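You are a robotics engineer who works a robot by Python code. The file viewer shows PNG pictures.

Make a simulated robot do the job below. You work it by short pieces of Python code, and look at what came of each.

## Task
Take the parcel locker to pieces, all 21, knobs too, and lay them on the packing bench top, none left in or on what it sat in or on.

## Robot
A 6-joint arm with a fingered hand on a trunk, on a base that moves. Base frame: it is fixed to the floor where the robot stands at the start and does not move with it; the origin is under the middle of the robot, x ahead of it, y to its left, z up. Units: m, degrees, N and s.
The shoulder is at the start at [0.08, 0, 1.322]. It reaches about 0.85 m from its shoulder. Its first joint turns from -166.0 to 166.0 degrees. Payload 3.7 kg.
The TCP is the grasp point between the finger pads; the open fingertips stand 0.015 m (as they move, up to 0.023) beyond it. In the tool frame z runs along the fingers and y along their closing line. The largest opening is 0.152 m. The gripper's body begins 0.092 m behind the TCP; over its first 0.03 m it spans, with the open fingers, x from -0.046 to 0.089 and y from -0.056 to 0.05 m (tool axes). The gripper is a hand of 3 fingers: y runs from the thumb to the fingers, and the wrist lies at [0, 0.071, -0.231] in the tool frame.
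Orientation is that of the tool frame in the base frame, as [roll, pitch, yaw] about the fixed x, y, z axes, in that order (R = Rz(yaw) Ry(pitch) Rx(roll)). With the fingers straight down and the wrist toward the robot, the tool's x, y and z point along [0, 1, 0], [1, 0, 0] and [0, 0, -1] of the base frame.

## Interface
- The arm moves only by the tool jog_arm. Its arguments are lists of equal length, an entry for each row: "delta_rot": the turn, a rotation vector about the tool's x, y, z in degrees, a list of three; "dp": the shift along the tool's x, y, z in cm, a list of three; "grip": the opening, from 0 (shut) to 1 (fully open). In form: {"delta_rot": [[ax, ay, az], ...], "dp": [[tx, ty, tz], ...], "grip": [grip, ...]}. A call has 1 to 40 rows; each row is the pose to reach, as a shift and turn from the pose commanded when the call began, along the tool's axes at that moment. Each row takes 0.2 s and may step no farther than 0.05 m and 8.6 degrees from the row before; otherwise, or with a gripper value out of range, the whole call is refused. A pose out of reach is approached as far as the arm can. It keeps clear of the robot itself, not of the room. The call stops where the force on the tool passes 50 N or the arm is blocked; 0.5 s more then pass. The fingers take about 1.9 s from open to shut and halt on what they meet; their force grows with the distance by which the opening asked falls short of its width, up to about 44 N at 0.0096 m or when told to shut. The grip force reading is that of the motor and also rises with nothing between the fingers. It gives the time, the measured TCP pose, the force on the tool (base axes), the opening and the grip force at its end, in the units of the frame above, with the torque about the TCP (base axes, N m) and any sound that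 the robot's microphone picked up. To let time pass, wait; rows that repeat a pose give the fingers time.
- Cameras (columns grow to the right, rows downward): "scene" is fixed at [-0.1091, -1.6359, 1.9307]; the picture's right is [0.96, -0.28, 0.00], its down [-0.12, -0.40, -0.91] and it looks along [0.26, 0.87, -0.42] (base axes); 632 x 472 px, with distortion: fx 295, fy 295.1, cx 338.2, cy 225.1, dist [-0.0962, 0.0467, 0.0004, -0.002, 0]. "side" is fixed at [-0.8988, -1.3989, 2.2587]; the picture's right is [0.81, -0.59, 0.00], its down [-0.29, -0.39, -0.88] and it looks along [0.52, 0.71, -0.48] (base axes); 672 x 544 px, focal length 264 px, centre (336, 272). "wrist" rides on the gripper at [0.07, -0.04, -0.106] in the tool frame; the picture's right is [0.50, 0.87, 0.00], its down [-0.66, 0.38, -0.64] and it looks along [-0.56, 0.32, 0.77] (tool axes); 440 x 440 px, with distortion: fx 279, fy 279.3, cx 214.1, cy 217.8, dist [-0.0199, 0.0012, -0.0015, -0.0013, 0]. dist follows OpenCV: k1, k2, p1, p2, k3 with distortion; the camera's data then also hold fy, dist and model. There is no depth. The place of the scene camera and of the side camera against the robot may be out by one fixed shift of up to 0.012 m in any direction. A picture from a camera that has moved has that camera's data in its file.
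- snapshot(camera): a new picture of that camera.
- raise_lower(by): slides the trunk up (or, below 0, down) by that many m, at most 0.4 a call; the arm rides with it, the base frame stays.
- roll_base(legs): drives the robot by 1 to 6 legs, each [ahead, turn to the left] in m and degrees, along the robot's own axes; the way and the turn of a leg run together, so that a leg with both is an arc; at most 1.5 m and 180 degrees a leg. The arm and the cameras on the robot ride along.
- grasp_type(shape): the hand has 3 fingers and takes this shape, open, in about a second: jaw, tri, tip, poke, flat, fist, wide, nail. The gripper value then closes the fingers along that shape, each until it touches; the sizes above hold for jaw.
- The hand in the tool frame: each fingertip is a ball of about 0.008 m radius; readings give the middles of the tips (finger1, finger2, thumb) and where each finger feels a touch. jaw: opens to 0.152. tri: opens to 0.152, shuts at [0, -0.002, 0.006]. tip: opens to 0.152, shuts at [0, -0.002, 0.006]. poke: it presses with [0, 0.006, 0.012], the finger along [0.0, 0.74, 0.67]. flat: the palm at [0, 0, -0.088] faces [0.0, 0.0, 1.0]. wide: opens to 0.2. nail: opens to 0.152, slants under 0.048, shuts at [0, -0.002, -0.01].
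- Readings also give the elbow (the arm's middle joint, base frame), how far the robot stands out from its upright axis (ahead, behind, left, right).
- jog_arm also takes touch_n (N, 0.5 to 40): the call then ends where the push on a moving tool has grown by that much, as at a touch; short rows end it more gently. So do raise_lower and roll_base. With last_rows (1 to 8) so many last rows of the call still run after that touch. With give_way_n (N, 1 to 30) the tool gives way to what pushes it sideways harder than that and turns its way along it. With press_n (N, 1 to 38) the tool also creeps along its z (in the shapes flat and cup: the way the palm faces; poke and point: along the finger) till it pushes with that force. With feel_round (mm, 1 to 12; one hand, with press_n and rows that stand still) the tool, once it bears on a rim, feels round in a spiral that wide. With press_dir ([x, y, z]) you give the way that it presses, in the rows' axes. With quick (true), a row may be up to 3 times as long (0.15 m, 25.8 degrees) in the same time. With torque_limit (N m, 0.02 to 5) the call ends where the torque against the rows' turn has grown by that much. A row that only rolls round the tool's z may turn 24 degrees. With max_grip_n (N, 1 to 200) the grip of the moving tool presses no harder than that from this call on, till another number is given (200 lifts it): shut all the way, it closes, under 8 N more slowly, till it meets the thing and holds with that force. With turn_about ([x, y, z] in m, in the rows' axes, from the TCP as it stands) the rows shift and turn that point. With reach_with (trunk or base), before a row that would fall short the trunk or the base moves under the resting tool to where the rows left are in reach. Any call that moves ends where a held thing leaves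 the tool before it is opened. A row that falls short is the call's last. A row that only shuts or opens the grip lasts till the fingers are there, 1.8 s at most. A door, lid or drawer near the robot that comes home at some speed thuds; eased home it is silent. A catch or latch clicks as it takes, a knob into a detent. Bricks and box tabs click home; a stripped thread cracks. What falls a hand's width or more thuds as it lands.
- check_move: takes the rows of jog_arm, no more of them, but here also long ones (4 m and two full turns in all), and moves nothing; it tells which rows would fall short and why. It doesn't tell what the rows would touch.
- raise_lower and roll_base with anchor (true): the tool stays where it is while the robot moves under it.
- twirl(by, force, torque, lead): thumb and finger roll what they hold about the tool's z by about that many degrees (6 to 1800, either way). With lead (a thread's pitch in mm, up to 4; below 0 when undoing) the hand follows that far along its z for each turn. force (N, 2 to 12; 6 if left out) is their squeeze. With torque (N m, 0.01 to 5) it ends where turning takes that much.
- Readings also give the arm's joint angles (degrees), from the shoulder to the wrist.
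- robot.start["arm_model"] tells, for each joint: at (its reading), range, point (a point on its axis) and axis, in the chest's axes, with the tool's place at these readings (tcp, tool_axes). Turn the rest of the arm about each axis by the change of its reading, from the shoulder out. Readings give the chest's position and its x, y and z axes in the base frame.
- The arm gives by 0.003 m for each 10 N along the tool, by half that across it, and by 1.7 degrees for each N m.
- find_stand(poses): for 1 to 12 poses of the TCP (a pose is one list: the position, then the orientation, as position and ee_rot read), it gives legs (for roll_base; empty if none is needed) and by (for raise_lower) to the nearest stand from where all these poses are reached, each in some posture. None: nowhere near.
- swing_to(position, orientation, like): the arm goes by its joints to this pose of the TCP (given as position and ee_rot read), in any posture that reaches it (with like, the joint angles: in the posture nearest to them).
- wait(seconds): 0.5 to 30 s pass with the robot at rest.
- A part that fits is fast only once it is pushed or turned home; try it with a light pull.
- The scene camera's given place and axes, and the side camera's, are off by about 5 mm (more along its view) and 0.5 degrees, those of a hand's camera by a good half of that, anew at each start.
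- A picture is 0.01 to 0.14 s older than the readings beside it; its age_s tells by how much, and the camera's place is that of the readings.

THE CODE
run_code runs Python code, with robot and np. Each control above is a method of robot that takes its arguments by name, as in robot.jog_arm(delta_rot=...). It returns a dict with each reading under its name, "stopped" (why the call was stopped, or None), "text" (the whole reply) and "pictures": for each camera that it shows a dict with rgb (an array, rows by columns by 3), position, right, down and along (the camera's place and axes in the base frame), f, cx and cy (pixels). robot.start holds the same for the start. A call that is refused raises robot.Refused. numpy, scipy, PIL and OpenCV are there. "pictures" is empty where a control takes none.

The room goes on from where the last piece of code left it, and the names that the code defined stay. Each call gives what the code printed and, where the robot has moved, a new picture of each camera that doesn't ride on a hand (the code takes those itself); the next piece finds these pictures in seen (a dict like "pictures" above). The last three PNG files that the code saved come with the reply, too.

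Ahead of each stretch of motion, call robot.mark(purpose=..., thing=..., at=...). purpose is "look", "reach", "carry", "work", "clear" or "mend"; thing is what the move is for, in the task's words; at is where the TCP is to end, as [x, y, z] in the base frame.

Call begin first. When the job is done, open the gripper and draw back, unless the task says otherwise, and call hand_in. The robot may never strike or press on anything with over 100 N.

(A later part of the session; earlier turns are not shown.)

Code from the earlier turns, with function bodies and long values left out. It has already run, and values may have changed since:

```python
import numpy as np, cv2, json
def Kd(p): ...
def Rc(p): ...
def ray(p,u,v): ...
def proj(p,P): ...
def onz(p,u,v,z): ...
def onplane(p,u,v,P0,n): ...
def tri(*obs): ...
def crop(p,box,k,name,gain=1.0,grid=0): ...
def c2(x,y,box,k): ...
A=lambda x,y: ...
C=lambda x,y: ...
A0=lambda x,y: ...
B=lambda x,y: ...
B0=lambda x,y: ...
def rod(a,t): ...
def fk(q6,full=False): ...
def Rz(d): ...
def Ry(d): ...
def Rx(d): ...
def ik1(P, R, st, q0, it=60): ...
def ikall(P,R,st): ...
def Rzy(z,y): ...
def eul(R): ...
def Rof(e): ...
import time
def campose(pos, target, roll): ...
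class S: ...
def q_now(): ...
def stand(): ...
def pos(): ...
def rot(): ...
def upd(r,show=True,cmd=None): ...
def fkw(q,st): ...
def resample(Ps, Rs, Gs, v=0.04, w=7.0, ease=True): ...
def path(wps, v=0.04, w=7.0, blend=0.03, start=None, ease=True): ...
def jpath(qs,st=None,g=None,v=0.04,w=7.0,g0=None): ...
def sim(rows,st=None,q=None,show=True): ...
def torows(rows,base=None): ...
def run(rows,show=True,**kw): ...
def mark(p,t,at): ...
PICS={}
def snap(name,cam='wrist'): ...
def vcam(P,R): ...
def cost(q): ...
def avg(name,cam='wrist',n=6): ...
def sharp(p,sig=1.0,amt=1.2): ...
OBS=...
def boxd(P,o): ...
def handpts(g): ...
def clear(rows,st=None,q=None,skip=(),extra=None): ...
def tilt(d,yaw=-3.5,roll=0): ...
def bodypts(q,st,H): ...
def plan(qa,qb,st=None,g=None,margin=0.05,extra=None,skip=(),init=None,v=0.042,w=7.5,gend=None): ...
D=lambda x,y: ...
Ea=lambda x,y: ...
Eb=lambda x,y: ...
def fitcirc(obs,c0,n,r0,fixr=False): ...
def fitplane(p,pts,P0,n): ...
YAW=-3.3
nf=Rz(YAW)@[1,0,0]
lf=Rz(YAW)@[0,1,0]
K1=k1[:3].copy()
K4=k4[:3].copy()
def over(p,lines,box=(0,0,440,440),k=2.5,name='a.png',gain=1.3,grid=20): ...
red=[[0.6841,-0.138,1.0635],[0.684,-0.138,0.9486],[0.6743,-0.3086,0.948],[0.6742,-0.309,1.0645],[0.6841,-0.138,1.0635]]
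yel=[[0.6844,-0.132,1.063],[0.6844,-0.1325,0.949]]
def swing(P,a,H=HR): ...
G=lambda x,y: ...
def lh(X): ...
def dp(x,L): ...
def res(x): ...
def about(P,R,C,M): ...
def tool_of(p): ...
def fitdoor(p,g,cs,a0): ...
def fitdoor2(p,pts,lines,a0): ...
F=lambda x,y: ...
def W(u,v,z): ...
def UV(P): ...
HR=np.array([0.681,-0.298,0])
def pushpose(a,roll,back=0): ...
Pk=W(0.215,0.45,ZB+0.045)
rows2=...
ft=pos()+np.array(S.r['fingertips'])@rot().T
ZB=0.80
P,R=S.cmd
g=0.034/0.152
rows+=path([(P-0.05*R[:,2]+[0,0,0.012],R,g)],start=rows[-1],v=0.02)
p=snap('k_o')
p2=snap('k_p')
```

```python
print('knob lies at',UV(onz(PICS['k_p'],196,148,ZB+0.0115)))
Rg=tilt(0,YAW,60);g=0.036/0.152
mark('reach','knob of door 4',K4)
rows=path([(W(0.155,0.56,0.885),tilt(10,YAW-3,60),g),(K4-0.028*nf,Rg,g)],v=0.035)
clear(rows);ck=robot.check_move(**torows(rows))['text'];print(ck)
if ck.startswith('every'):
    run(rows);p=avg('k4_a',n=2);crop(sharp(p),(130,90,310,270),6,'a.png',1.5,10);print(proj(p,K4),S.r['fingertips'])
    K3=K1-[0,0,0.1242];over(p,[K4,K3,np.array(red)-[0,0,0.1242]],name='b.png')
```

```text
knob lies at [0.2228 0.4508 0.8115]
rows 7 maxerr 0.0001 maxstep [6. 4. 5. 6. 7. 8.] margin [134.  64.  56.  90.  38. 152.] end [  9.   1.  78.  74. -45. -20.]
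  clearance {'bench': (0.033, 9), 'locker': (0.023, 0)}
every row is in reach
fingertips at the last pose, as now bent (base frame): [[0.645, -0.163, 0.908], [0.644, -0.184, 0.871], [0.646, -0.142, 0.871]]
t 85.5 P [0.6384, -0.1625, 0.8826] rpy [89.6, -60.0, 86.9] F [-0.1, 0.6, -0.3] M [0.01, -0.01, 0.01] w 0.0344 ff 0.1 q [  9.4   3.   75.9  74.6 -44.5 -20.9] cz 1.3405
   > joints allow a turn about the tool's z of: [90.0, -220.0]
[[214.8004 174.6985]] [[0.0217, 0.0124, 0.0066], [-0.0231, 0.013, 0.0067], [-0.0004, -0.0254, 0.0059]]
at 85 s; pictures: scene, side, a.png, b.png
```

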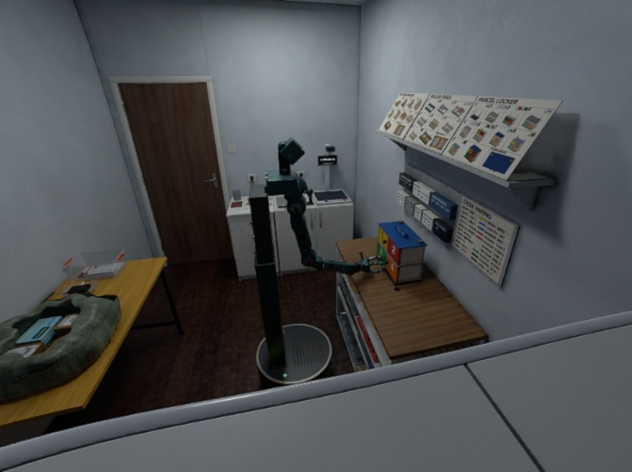

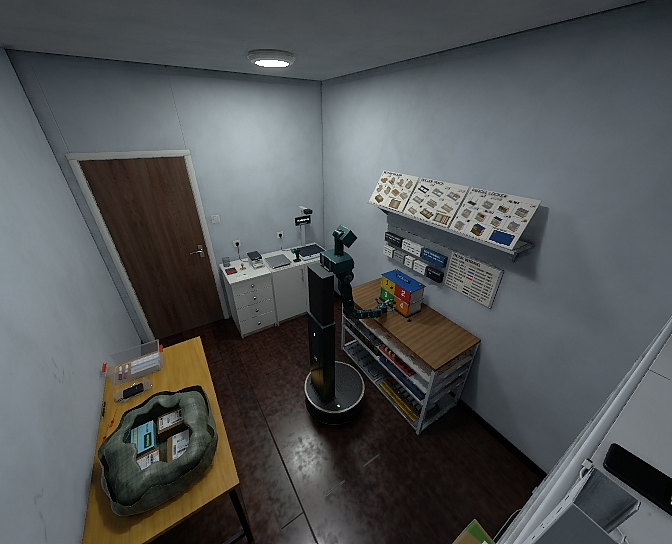

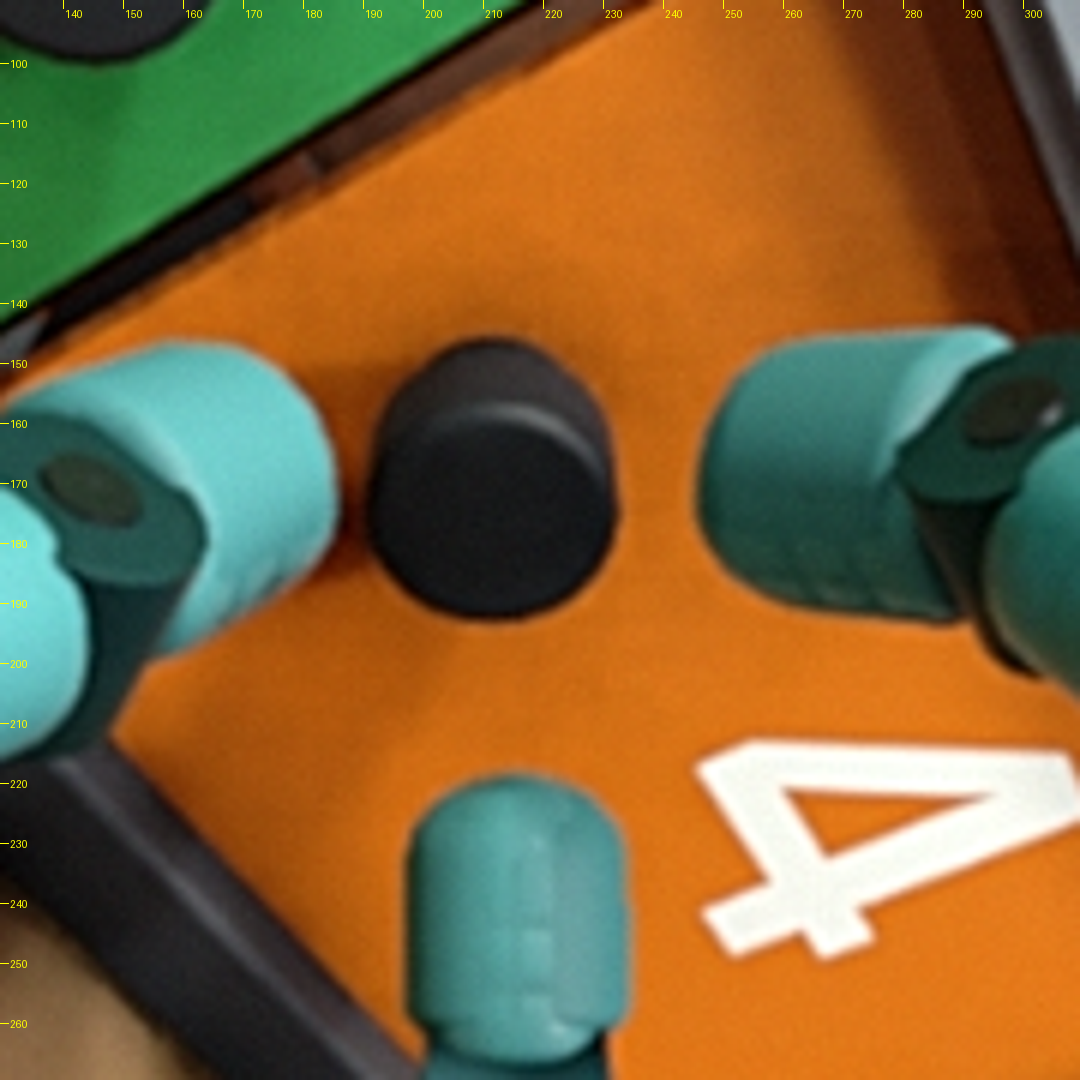

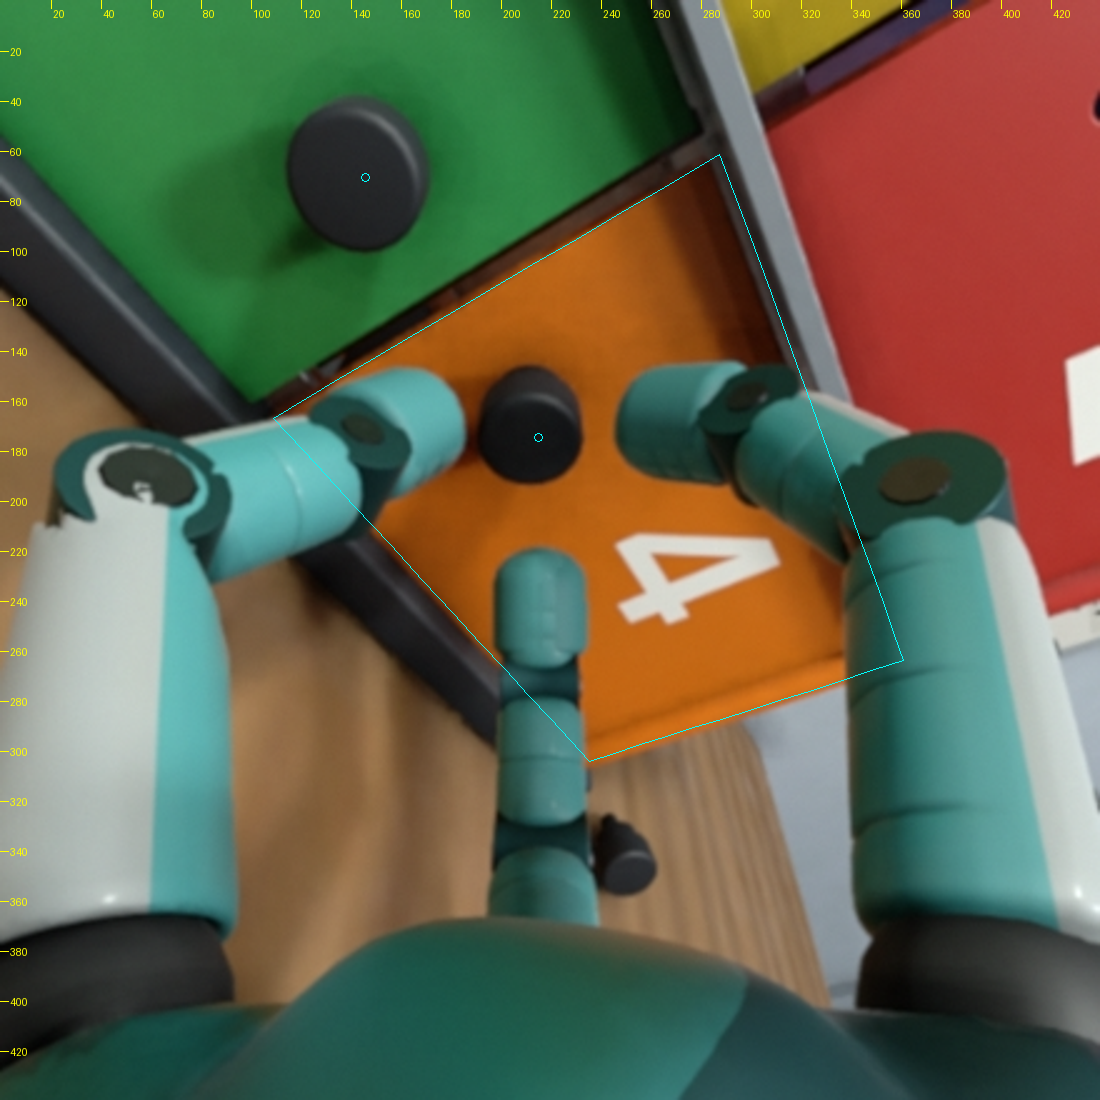

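```python
Pg=np.array([0.6648,-0.1640,0.8814])
rows=path([(Pg,Rg,0.033/0.152)],v=0.012)+[(Pg,Rg,0.0)]*4
run(rows,max_grip_n=15);print(S.r['fingertips'])
p=avg('k4_b',n=2);crop(sharp(p),(0,0,440,440),2.2,'a.png',1.5,20)
```

```text
t 87.9 P [0.6658, -0.1637, 0.8818] rpy [89.9, -60.1, 86.7] F [0.1, 0.1, -0.1] M [-0.04, 0.0, 0.02] w 0.0186 ff 10.9 q [  8.6   8.1  69.3  76.  -43.5 -22.6] cz 1.3405
   > mean force: [-0.46, 0.01, 0.43]
   > touch: [[0.0093, 0.0052, 0.0061], [-0.0115, 0.0061, 0.0074], [-0.0004, -0.0129, 0.0062]]
   > joints allow a turn about the tool's z of: [70.0, -190.0]
[[0.0138, 0.0081, 0.0057], [-0.0155, 0.0092, 0.0062], [0.0002, -0.0182, 0.0061]]
at 88 s; pictures: scene, side, a.png
```

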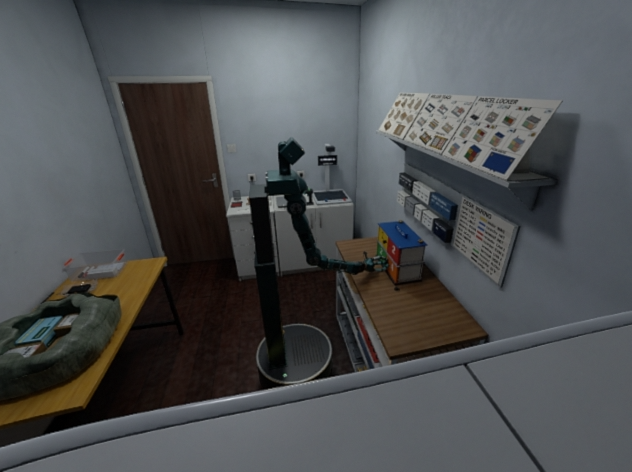

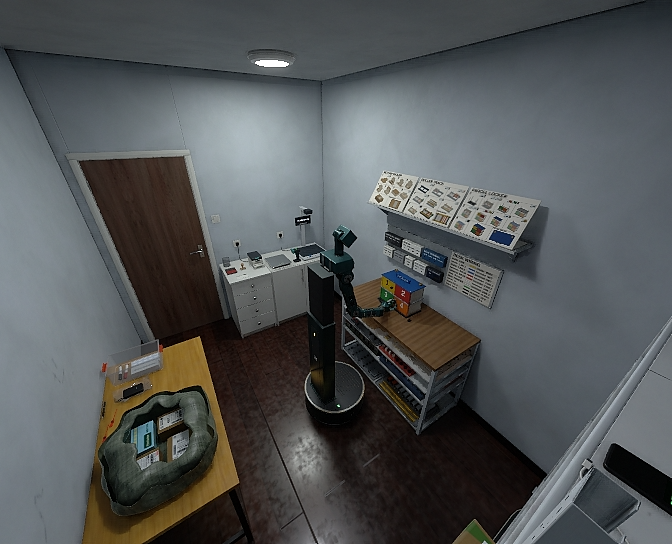

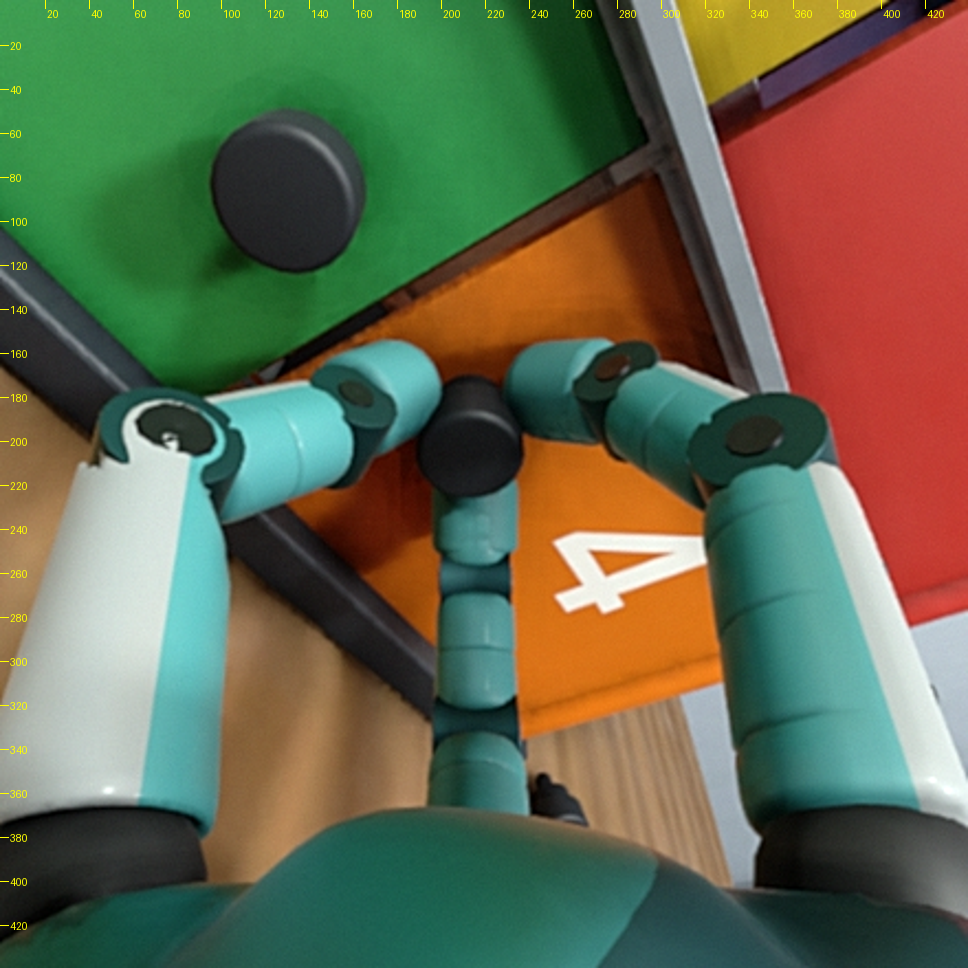

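```python
P,R=S.cmd
rows=[(P-d*nf,R,0) for d in(0.003,0.007,0.012,0.018)];rows+=[rows[-1]]*2
mark('work','knob of door 4',rows[-1][0])
run(rows)
org=np.array(red)-[0,0,0.1242]
p=avg('k4_c',n=2);over(p,[org,swing(org,7.5,HR)],gain=1.5)
```

```text
t 89.2 P [0.6492, -0.1639, 0.8825] rpy [89.9, -60.1, 86.7] F [0.7, 0.0, -0.6] M [0.0, -0.04, 0.0] w 0.0185 ff 10.8 q [  8.9   4.9  73.6  75.  -44.1 -21.4] cz 1.3405
   > mean force: [-0.22, -0.39, -0.21]
   > touch: [[0.0103, 0.0056, 0.0053], [-0.011, 0.0052, 0.0075], [0.0, -0.0125, 0.0057]]
   > joints allow a turn about the tool's z of: [90.0, -210.0]
   > heard: pop
at 89 s; pictures: scene, side, a.png
```

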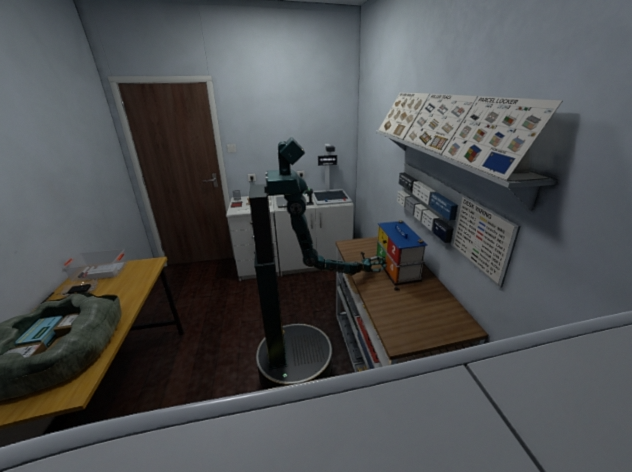

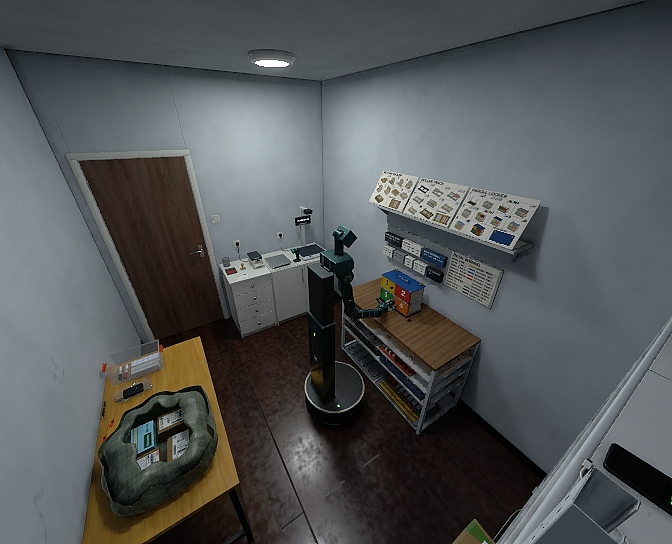

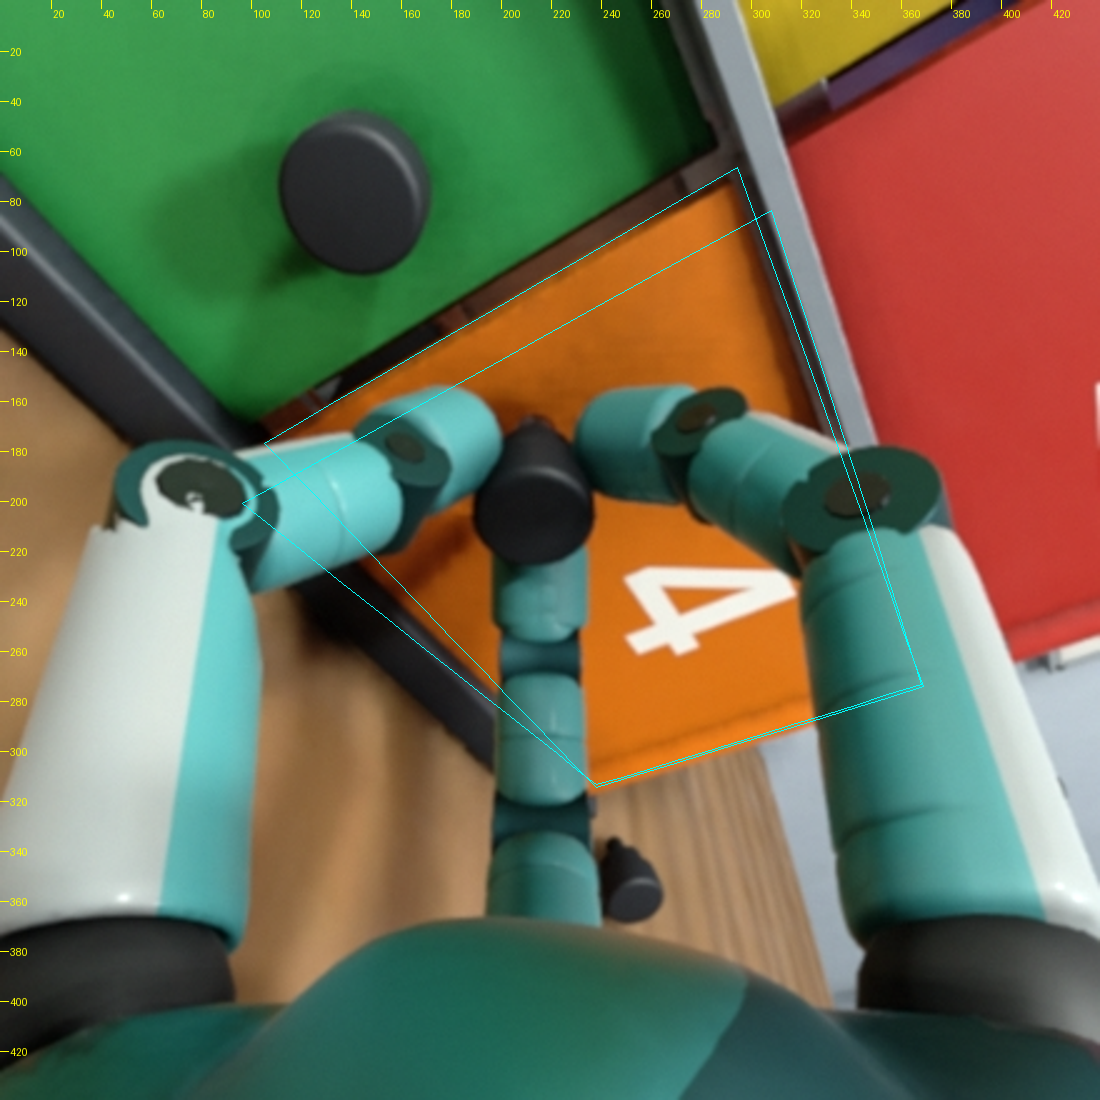

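```python
def lay_knob(name,u,v,yaw=-12,via=None):
    P,R=S.cmd;Rk=tilt(32,YAW+yaw,60);Pk=W(u,v,0.821)
    mark('carry',name,Pk)
    rows=[(P-0.005*nf,R,0),(P-0.014*nf,R,0)]
    rows+=path([(P-0.04*nf,R,0)]+(via or [])+[(Pk+[0,0,0.035]-0.02*nf,Rk,0),(Pk+[0,0,0.004],Rk,0)],start=rows[-1],v=0.038,blend=0.02)+[(Pk,Rk,0)]
    clear(rows);ck=robot.check_move(**torows(rows))['text']
    if not ck.startswith('every'):print(ck);return False
    r=run(rows)
    if r['stopped'] or r['width']<0.015:return False
    g=0.034/0.152;P,R=Pk,Rk
    mark('clear',name,P-0.04*R[:,2])
    rows=[(P,R,0.026/0.152),(P+[0,0,0.0015],R,0.030/0.152),(P+[0,0,0.003],R,g)]
    rows+=path([(P-0.04*R[:,2]+[0,0,0.012],R,g)],start=rows[-1],v=0.022)
    run(rows);return True
ok=lay_knob('knob of door 4',0.212,0.405,-16)
p=avg('k4_d',n=2);crop(p,(0,0,440,440),2.2,'a.png',1.3,20)
```

```text
rows 12 maxerr 0.0001 maxstep [ 5.  5. 11.  7.  6.  9.] margin [130.  63.  57.  90.  40. 151.] end [ 33.  24.  59.  47. -68.  12.]
  clearance {'bench': (0.005, 6), 'locker': (0.018, 3)}
t 92.1 P [0.6431, -0.3983, 0.821] rpy [141.5, -47.6, 28.0] F [-0.1, 0.3, -0.6] M [0.03, 0.02, -0.03] w 0.0183 ff 10.4 q [ 32.9  25.1  56.3  47.4 -66.8  11.1] cz 1.3405
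   > touch: [[0.0099, 0.0045, 0.0058], [-0.0102, 0.0062, 0.0073], [-0.0004, -0.0129, 0.005]]
   > joints allow a turn about the tool's z of: [120.0, -210.0]
t 94.4 P [0.6106, -0.3888, 0.8536] rpy [141.6, -47.7, 28.0] F [-0.4, -0.5, 0.1] M [-0.01, 0.01, -0.01] w 0.0338 ff 0.1 q [ 34.5  17.4  76.1  44.8 -76.4  19.1] cz 1.3405
   > joints allow a turn about the tool's z of: [120.0, -210.0]
at 94 s; pictures: scene, side, a.png
```

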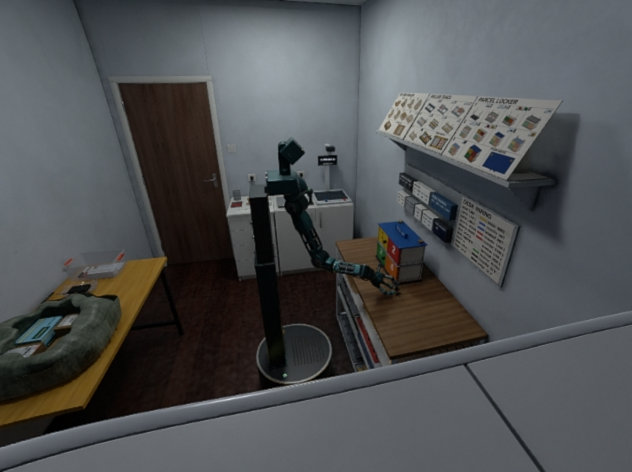

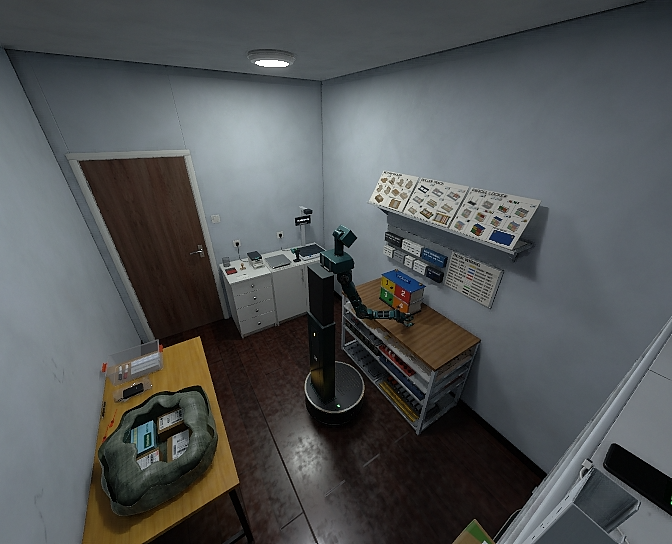

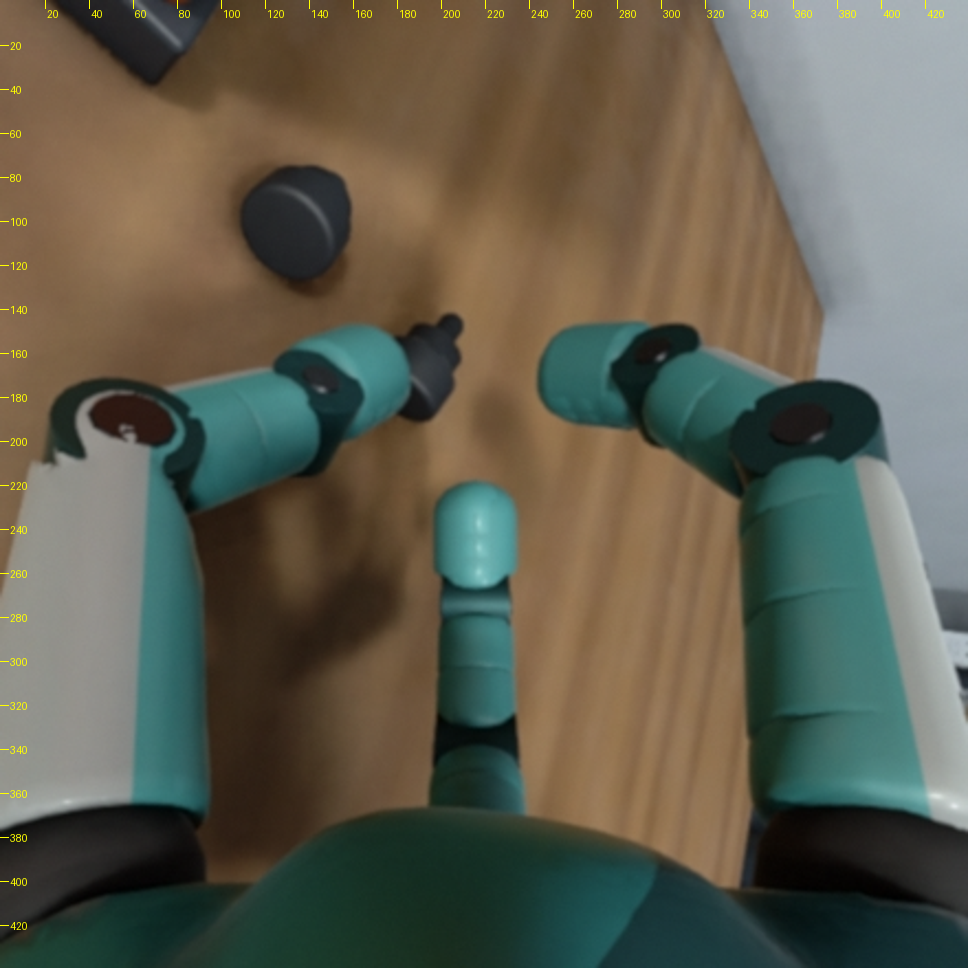

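```python
p=PICS['k4_d'];print('knobs',UV(onz(p,132,104,ZB+0.0115)),UV(onz(p,190,176,ZB+0.0115)),'stem',UV(onz(p,204,147,ZB+0.008)),'bench BR',UV(onz(p,373,140,ZB)),UV(onz(p,324,0,ZB)))
K3=tri((PICS['k4_a'],*D(354,178)),(PICS['k_f'],*D(1022,505)),(PICS['k4_c'],*D(350,196)));print(K3)
K3=np.array([0.6678,-0.1040,0.8814]);g=0.036/0.152
mark('reach','knob of door 3',K3)
rows=path([(W(0.15,0.60,0.885),tilt(8,YAW-3,60),g),(K3-0.028*nf,Rg,g)],v=0.04)
clear(rows);ck=robot.check_move(**torows(rows))['text'];print(ck)
def knobcentre(p,guess):
    a=p['rgb'].astype(float).max(2);u,v=proj(p,guess)[0].round().astype(int)
    m=(a[v-45:v+30,u-28:u+28]<0.5*np.median(np.r_[a[v-45,u-28:u+28],a[v+28,u-10:u+10]])).astype(np.uint8)
    n,lab=cv2.connectedComponents(m);k=lab==lab[45,28];ys,xs=np.nonzero(k)
    return u-28+(xs.min()+xs.max())/2, v-45+ys.max(), xs.max()-xs.min()+1
if ck.startswith('every'):
    run(rows);p=avg('k3_a',n=2);crop(sharp(p),(130,90,310,270),6,'a.png',1.5,10);print(proj(p,K3),S.r['fingertips'])
    print(knobcentre(p,K3),knobcentre(PICS['k4_a'],K4))
```

```text
knobs [0.2216 0.454  0.8115] [0.2091 0.4012 0.8115] stem [0.2361 0.3963 0.808 ] bench BR [ 0.5439 -0.0007  0.8   ] [0.5552 0.2895 0.8   ]
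(array([ 0.6723, -0.1046,  0.8802]), [0.0004, 0.0001, 0.0003])
rows 9 maxerr 0.0001 maxstep [7. 5. 6. 5. 8. 5.] margin [131.  61.  54.  92.  39. 154.] end [ -3.   1.  78.  72. -34. -15.]
  clearance {'bench': (0.031, 9), 'locker': (0.023, 3)}
every row is in reach
fingertips at the last pose, as now bent (base frame): [[0.648, -0.103, 0.906], [0.647, -0.125, 0.869], [0.65, -0.08, 0.869]]
t 96.6 P [0.6423, -0.1014, 0.8801] rpy [89.8, -60.3, 86.8] F [-0.2, -0.4, -0.1] M [0.01, -0.04, 0.0] w 0.0353 ff 0.0 q [ -2.4   2.5  76.2  73.4 -33.3 -15.9] cz 1.3405
   > joints allow a turn about the tool's z of: [80.0, -200.0]
[[216.6134 178.7544]] [[0.0231, 0.0133, 0.0065], [-0.0219, 0.0127, 0.006], [-0.0002, -0.0269, 0.0057]]
(np.float64(212.5), np.int64(195), np.int64(48)) (np.float64(209.5), np.int64(193), np.int64(46))
at 97 s; pictures: scene, side, a.png
```

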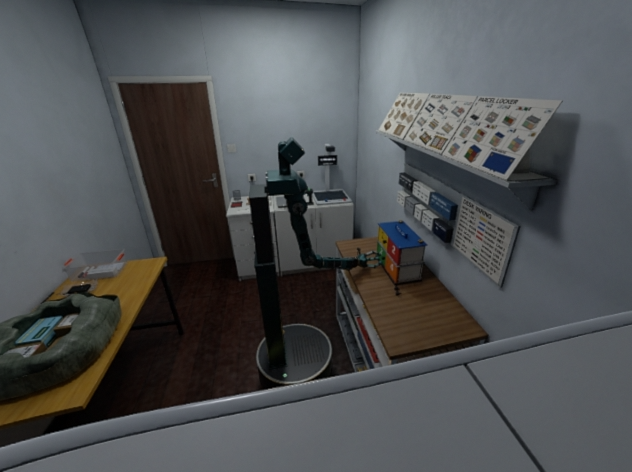

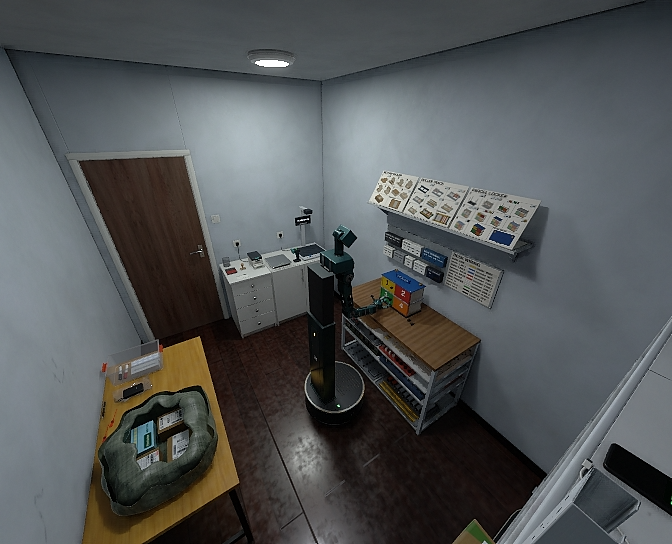

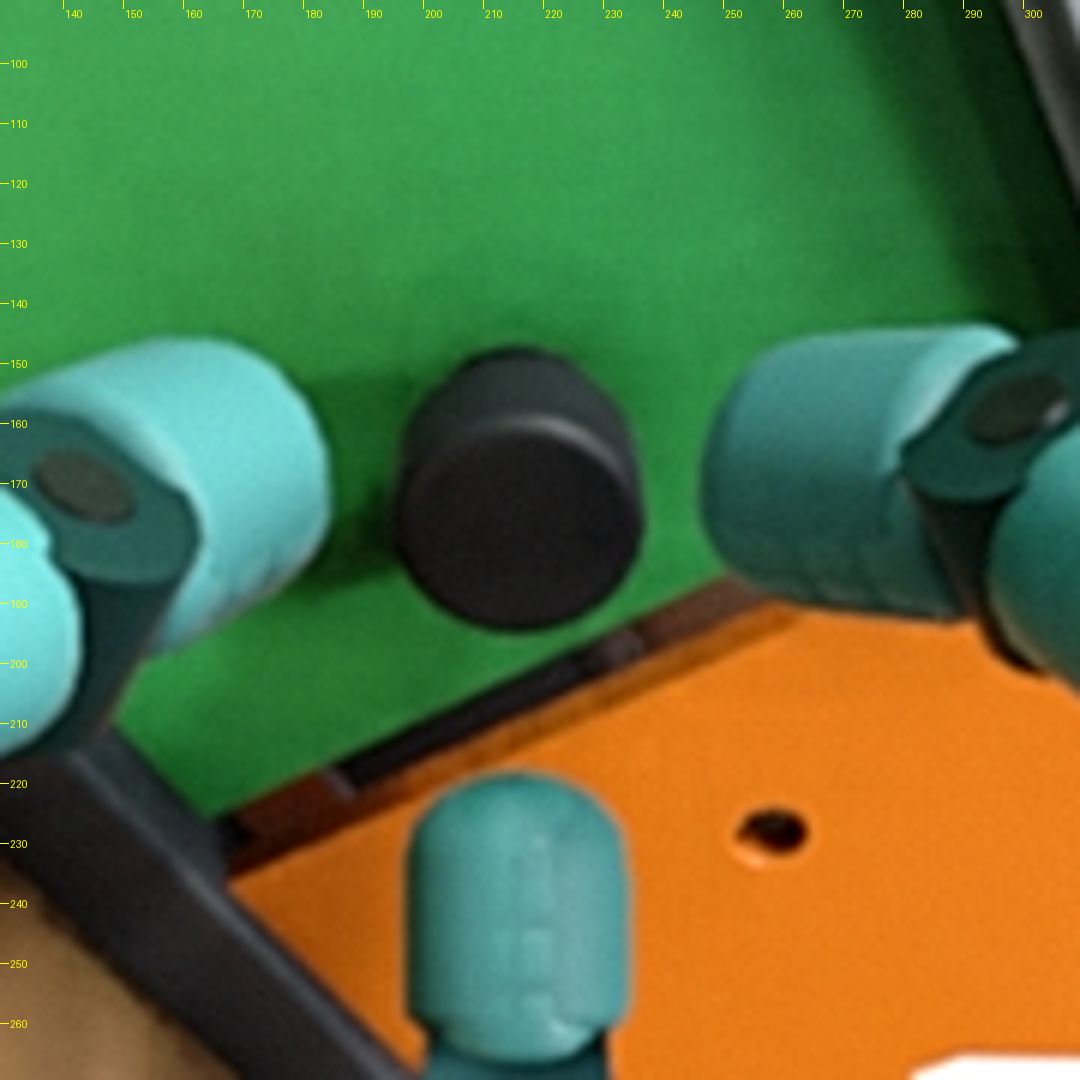

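```python
def pull_knob(name,Pg):
    rows=path([(Pg,Rg,0.033/0.152)],v=0.012)+[(Pg,Rg,0.0)]*3
    r=run(rows,max_grip_n=15);print(r['fingertips'])
    mf=np.array(r.get('mean force',r['force']))
    if np.hypot(mf@lf,mf[2])>1.3: print('side load',mf);return False
    P,R=S.cmd
    rows=[(P-d*nf,R,0) for d in(0.003,0.007,0.012,0.019)]
    mark('work',name,rows[-1][0]);r=run(rows);return True
Pg=S.cmd[0]+0.028*nf+[0,0.0005,0]
ok=pull_knob('knob of door 3',Pg)
grn=np.array([[0.6844,-0.132,0.939],[0.6844,-0.1325,0.825],[0.694,0.037,0.825],[0.694,0.037,0.939],[0.6844,-0.132,0.939]])
p=avg('k3_c',n=2);over(p,[grn,org],gain=1.5)
```

```text
t 98.9 P [0.6703, -0.1043, 0.882] rpy [89.9, -60.3, 86.7] F [-0.5, 0.0, -0.1] M [-0.04, 0.03, -0.03] w 0.0181 ff 10.4 q [ -2.    7.4  70.4  74.7 -33.6 -17.6] cz 1.3405
   > mean force: [-0.28, -0.12, 0.23]
   > touch: [[0.0093, 0.0054, 0.0061], [-0.012, 0.006, 0.0074], [0.0, -0.0121, 0.0074]]
   > joints allow a turn about the tool's z of: [70.0, -180.0]
[[0.014, 0.008, 0.0061], [-0.0157, 0.0091, 0.0058], [0.0002, -0.0182, 0.006]]
t 100.2 P [0.6516, -0.1023, 0.8803] rpy [90.0, -60.3, 86.6] F [0.1, -0.3, 0.0] M [-0.01, -0.02, 0.0] w 0.0178 ff 10.7 q [ -2.2   3.9  74.9  73.2 -33.7 -15.9] cz 1.3405
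   > touch: [[0.0089, 0.0052, 0.0055], [-0.0108, 0.0061, 0.0073], [0.0006, -0.0116, 0.0073]]
   > joints allow a turn about the tool's z of: [80.0, -190.0]
   > heard: pop
at 100 s; pictures: scene, side, a.png
```

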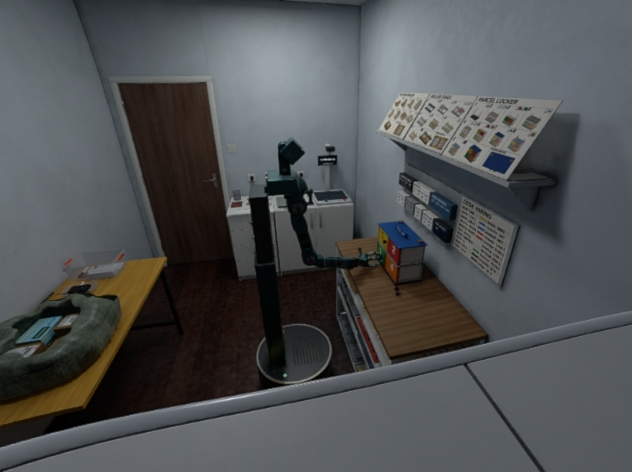

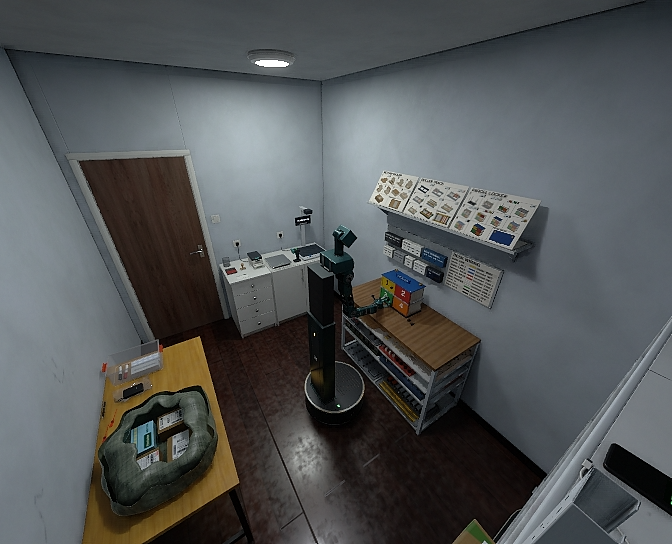

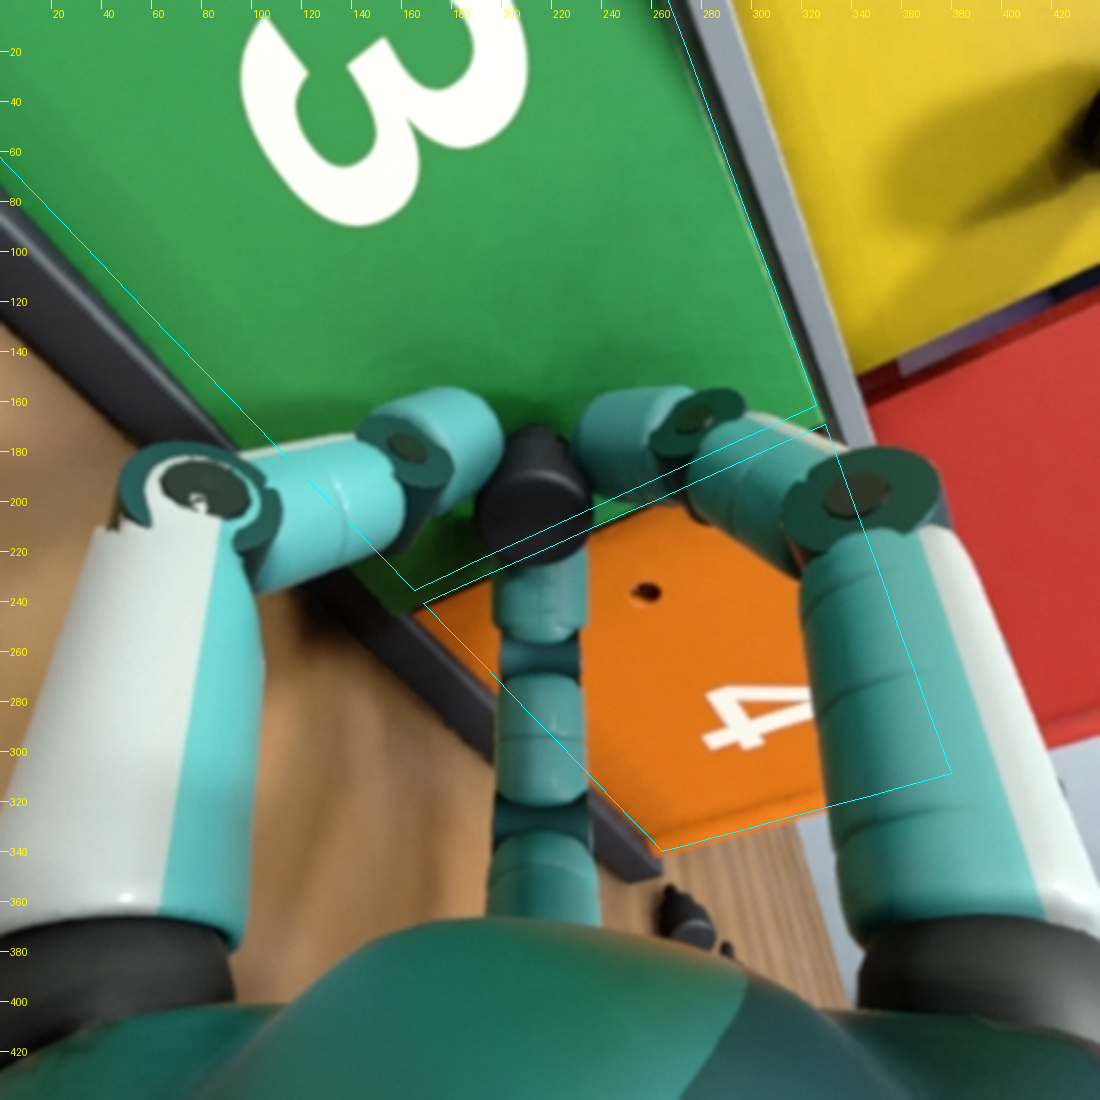

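```python
P,R=S.cmd;n3=Rz(YAW-6)@[1,0,0]
rows=[(P-d*n3+[0,e,z],Rz(-a)@R,0) for d,a,e,z in((0.002,2,0.0005,0.0003),(0.006,4,0.0015,0.0006),(0.012,4,0.0015,0.0006),(0.02,4,0.0015,0.0006))]
mark('work','knob of door 3',rows[-1][0]);run(rows)
HL=np.array([0.6995,0.029,0])
p=avg('k3_d',n=2);over(p,[grn,swing(grn,-5,HL)],gain=1.5)
```

```text
t 101.5 P [0.632, -0.0989, 0.8818] rpy [89.4, -60.1, 83.3] F [0.9, 1.0, -0.1] M [0.01, 0.0, 0.02] w 0.0178 ff 10.4 q [ -6.2   0.2  78.9  70.3 -26.3 -10.9] cz 1.3405
   > touch: [[0.0095, 0.0046, 0.0063], [-0.0113, 0.0062, 0.0074], [0.0009, -0.012, 0.0066]]
   > joints allow a turn about the tool's z of: [70.0, -200.0]
at 101 s; pictures: scene, side, a.png
```

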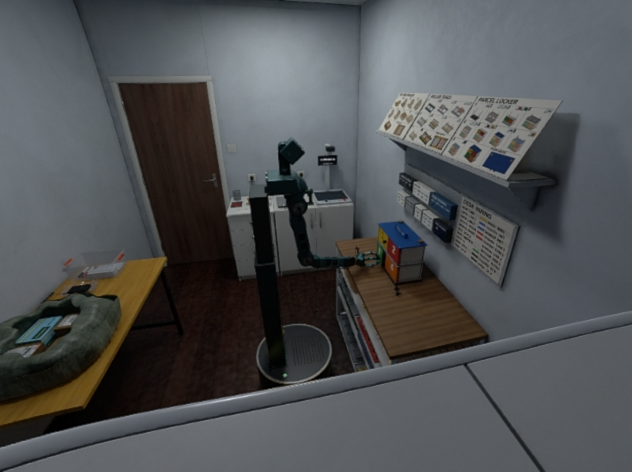

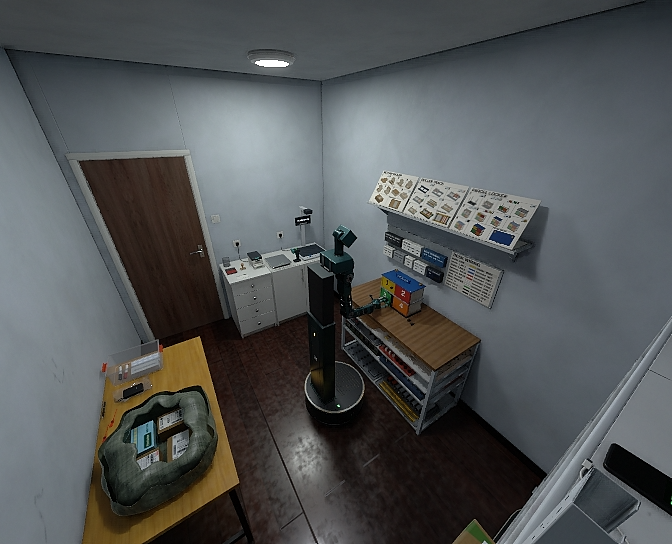

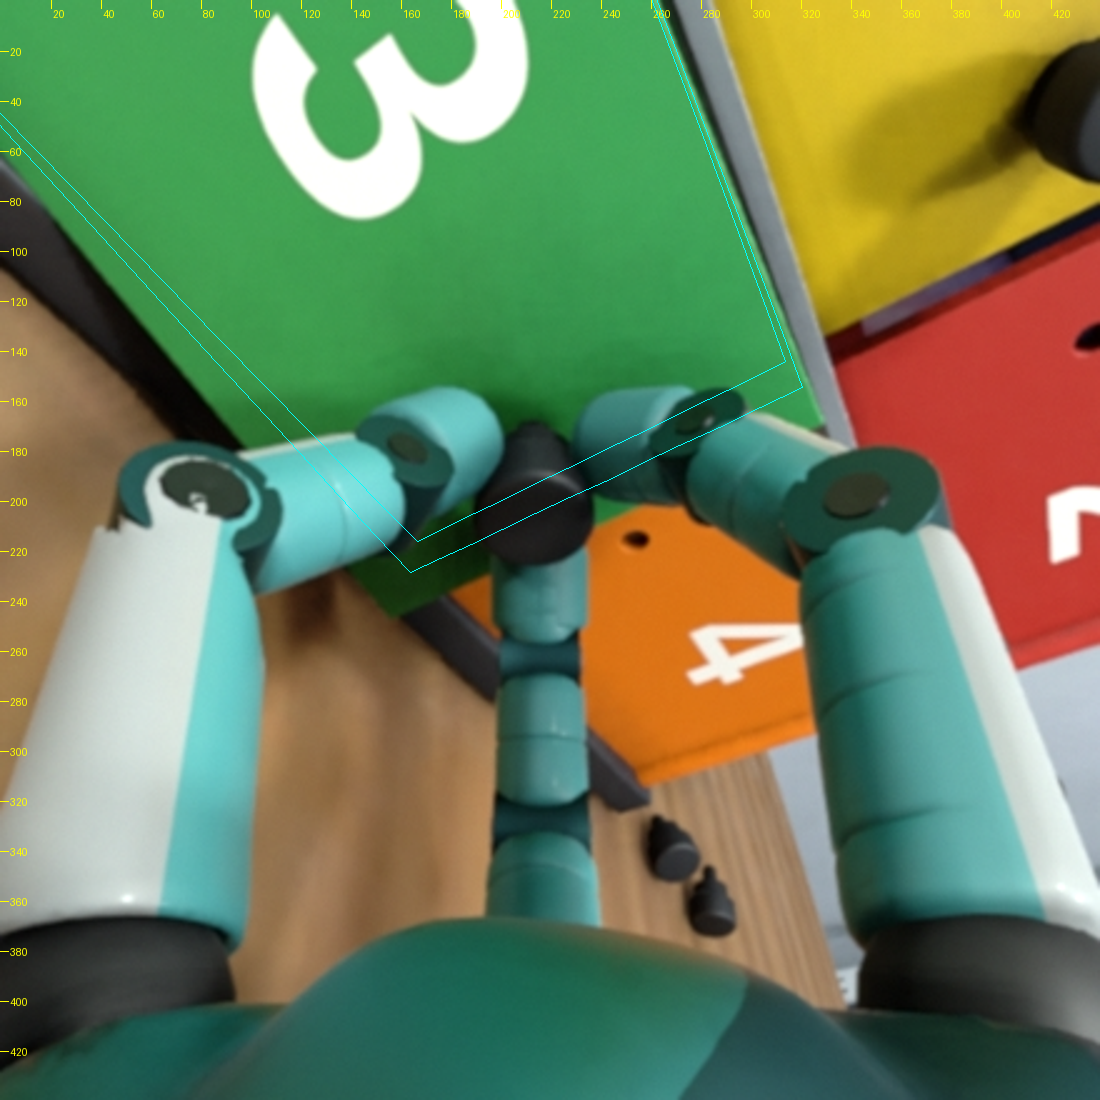

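```python
P,R=S.cmd;Hh=P+0.027*R[:,2];n3=Rz(YAW-12.5)@[1,0,0];l3=Rz(YAW-12.5)@[0,1,0]
rows=[]
for a,e in((3,0.001),(7,0.002)):
    P1,R1=about(P,R,Hh,Rz(-a));rows.append((P1+e*l3,R1,0))
rows+=[rows[-1]]*4
r=run(rows);mf=np.array(r['mean force']);print(mf@l3,mf[2],mf@n3,r['fingertips'])
p=avg('k3_e',n=2);over(p,[grn,swing(grn,-12.5,HL)],gain=1.5)
```

```text
t 103.2 P [0.6329, -0.0928, 0.8811] rpy [90.4, -60.2, 75.5] F [0.1, -0.5, -0.2] M [-0.03, 0.01, -0.01] w 0.0177 ff 10.4 q [-12.8   0.5  79.2  53.8 -14.9   9.5] cz 1.3405
   > mean force: [-0.04, -0.17, -0.14]
   > touch: [[0.0098, 0.0057, 0.0056], [-0.0103, 0.0064, 0.0062], [-0.0004, -0.012, 0.0069]]
   > joints allow a turn about the tool's z of: [0.0, 0.0]
-0.1744682687816015 -0.14 0.00779892225572622 [[0.014, 0.008, 0.0061], [-0.0156, 0.0095, 0.0065], [0.0002, -0.0182, 0.006]]
at 103 s; pictures: scene, side, a.png
```

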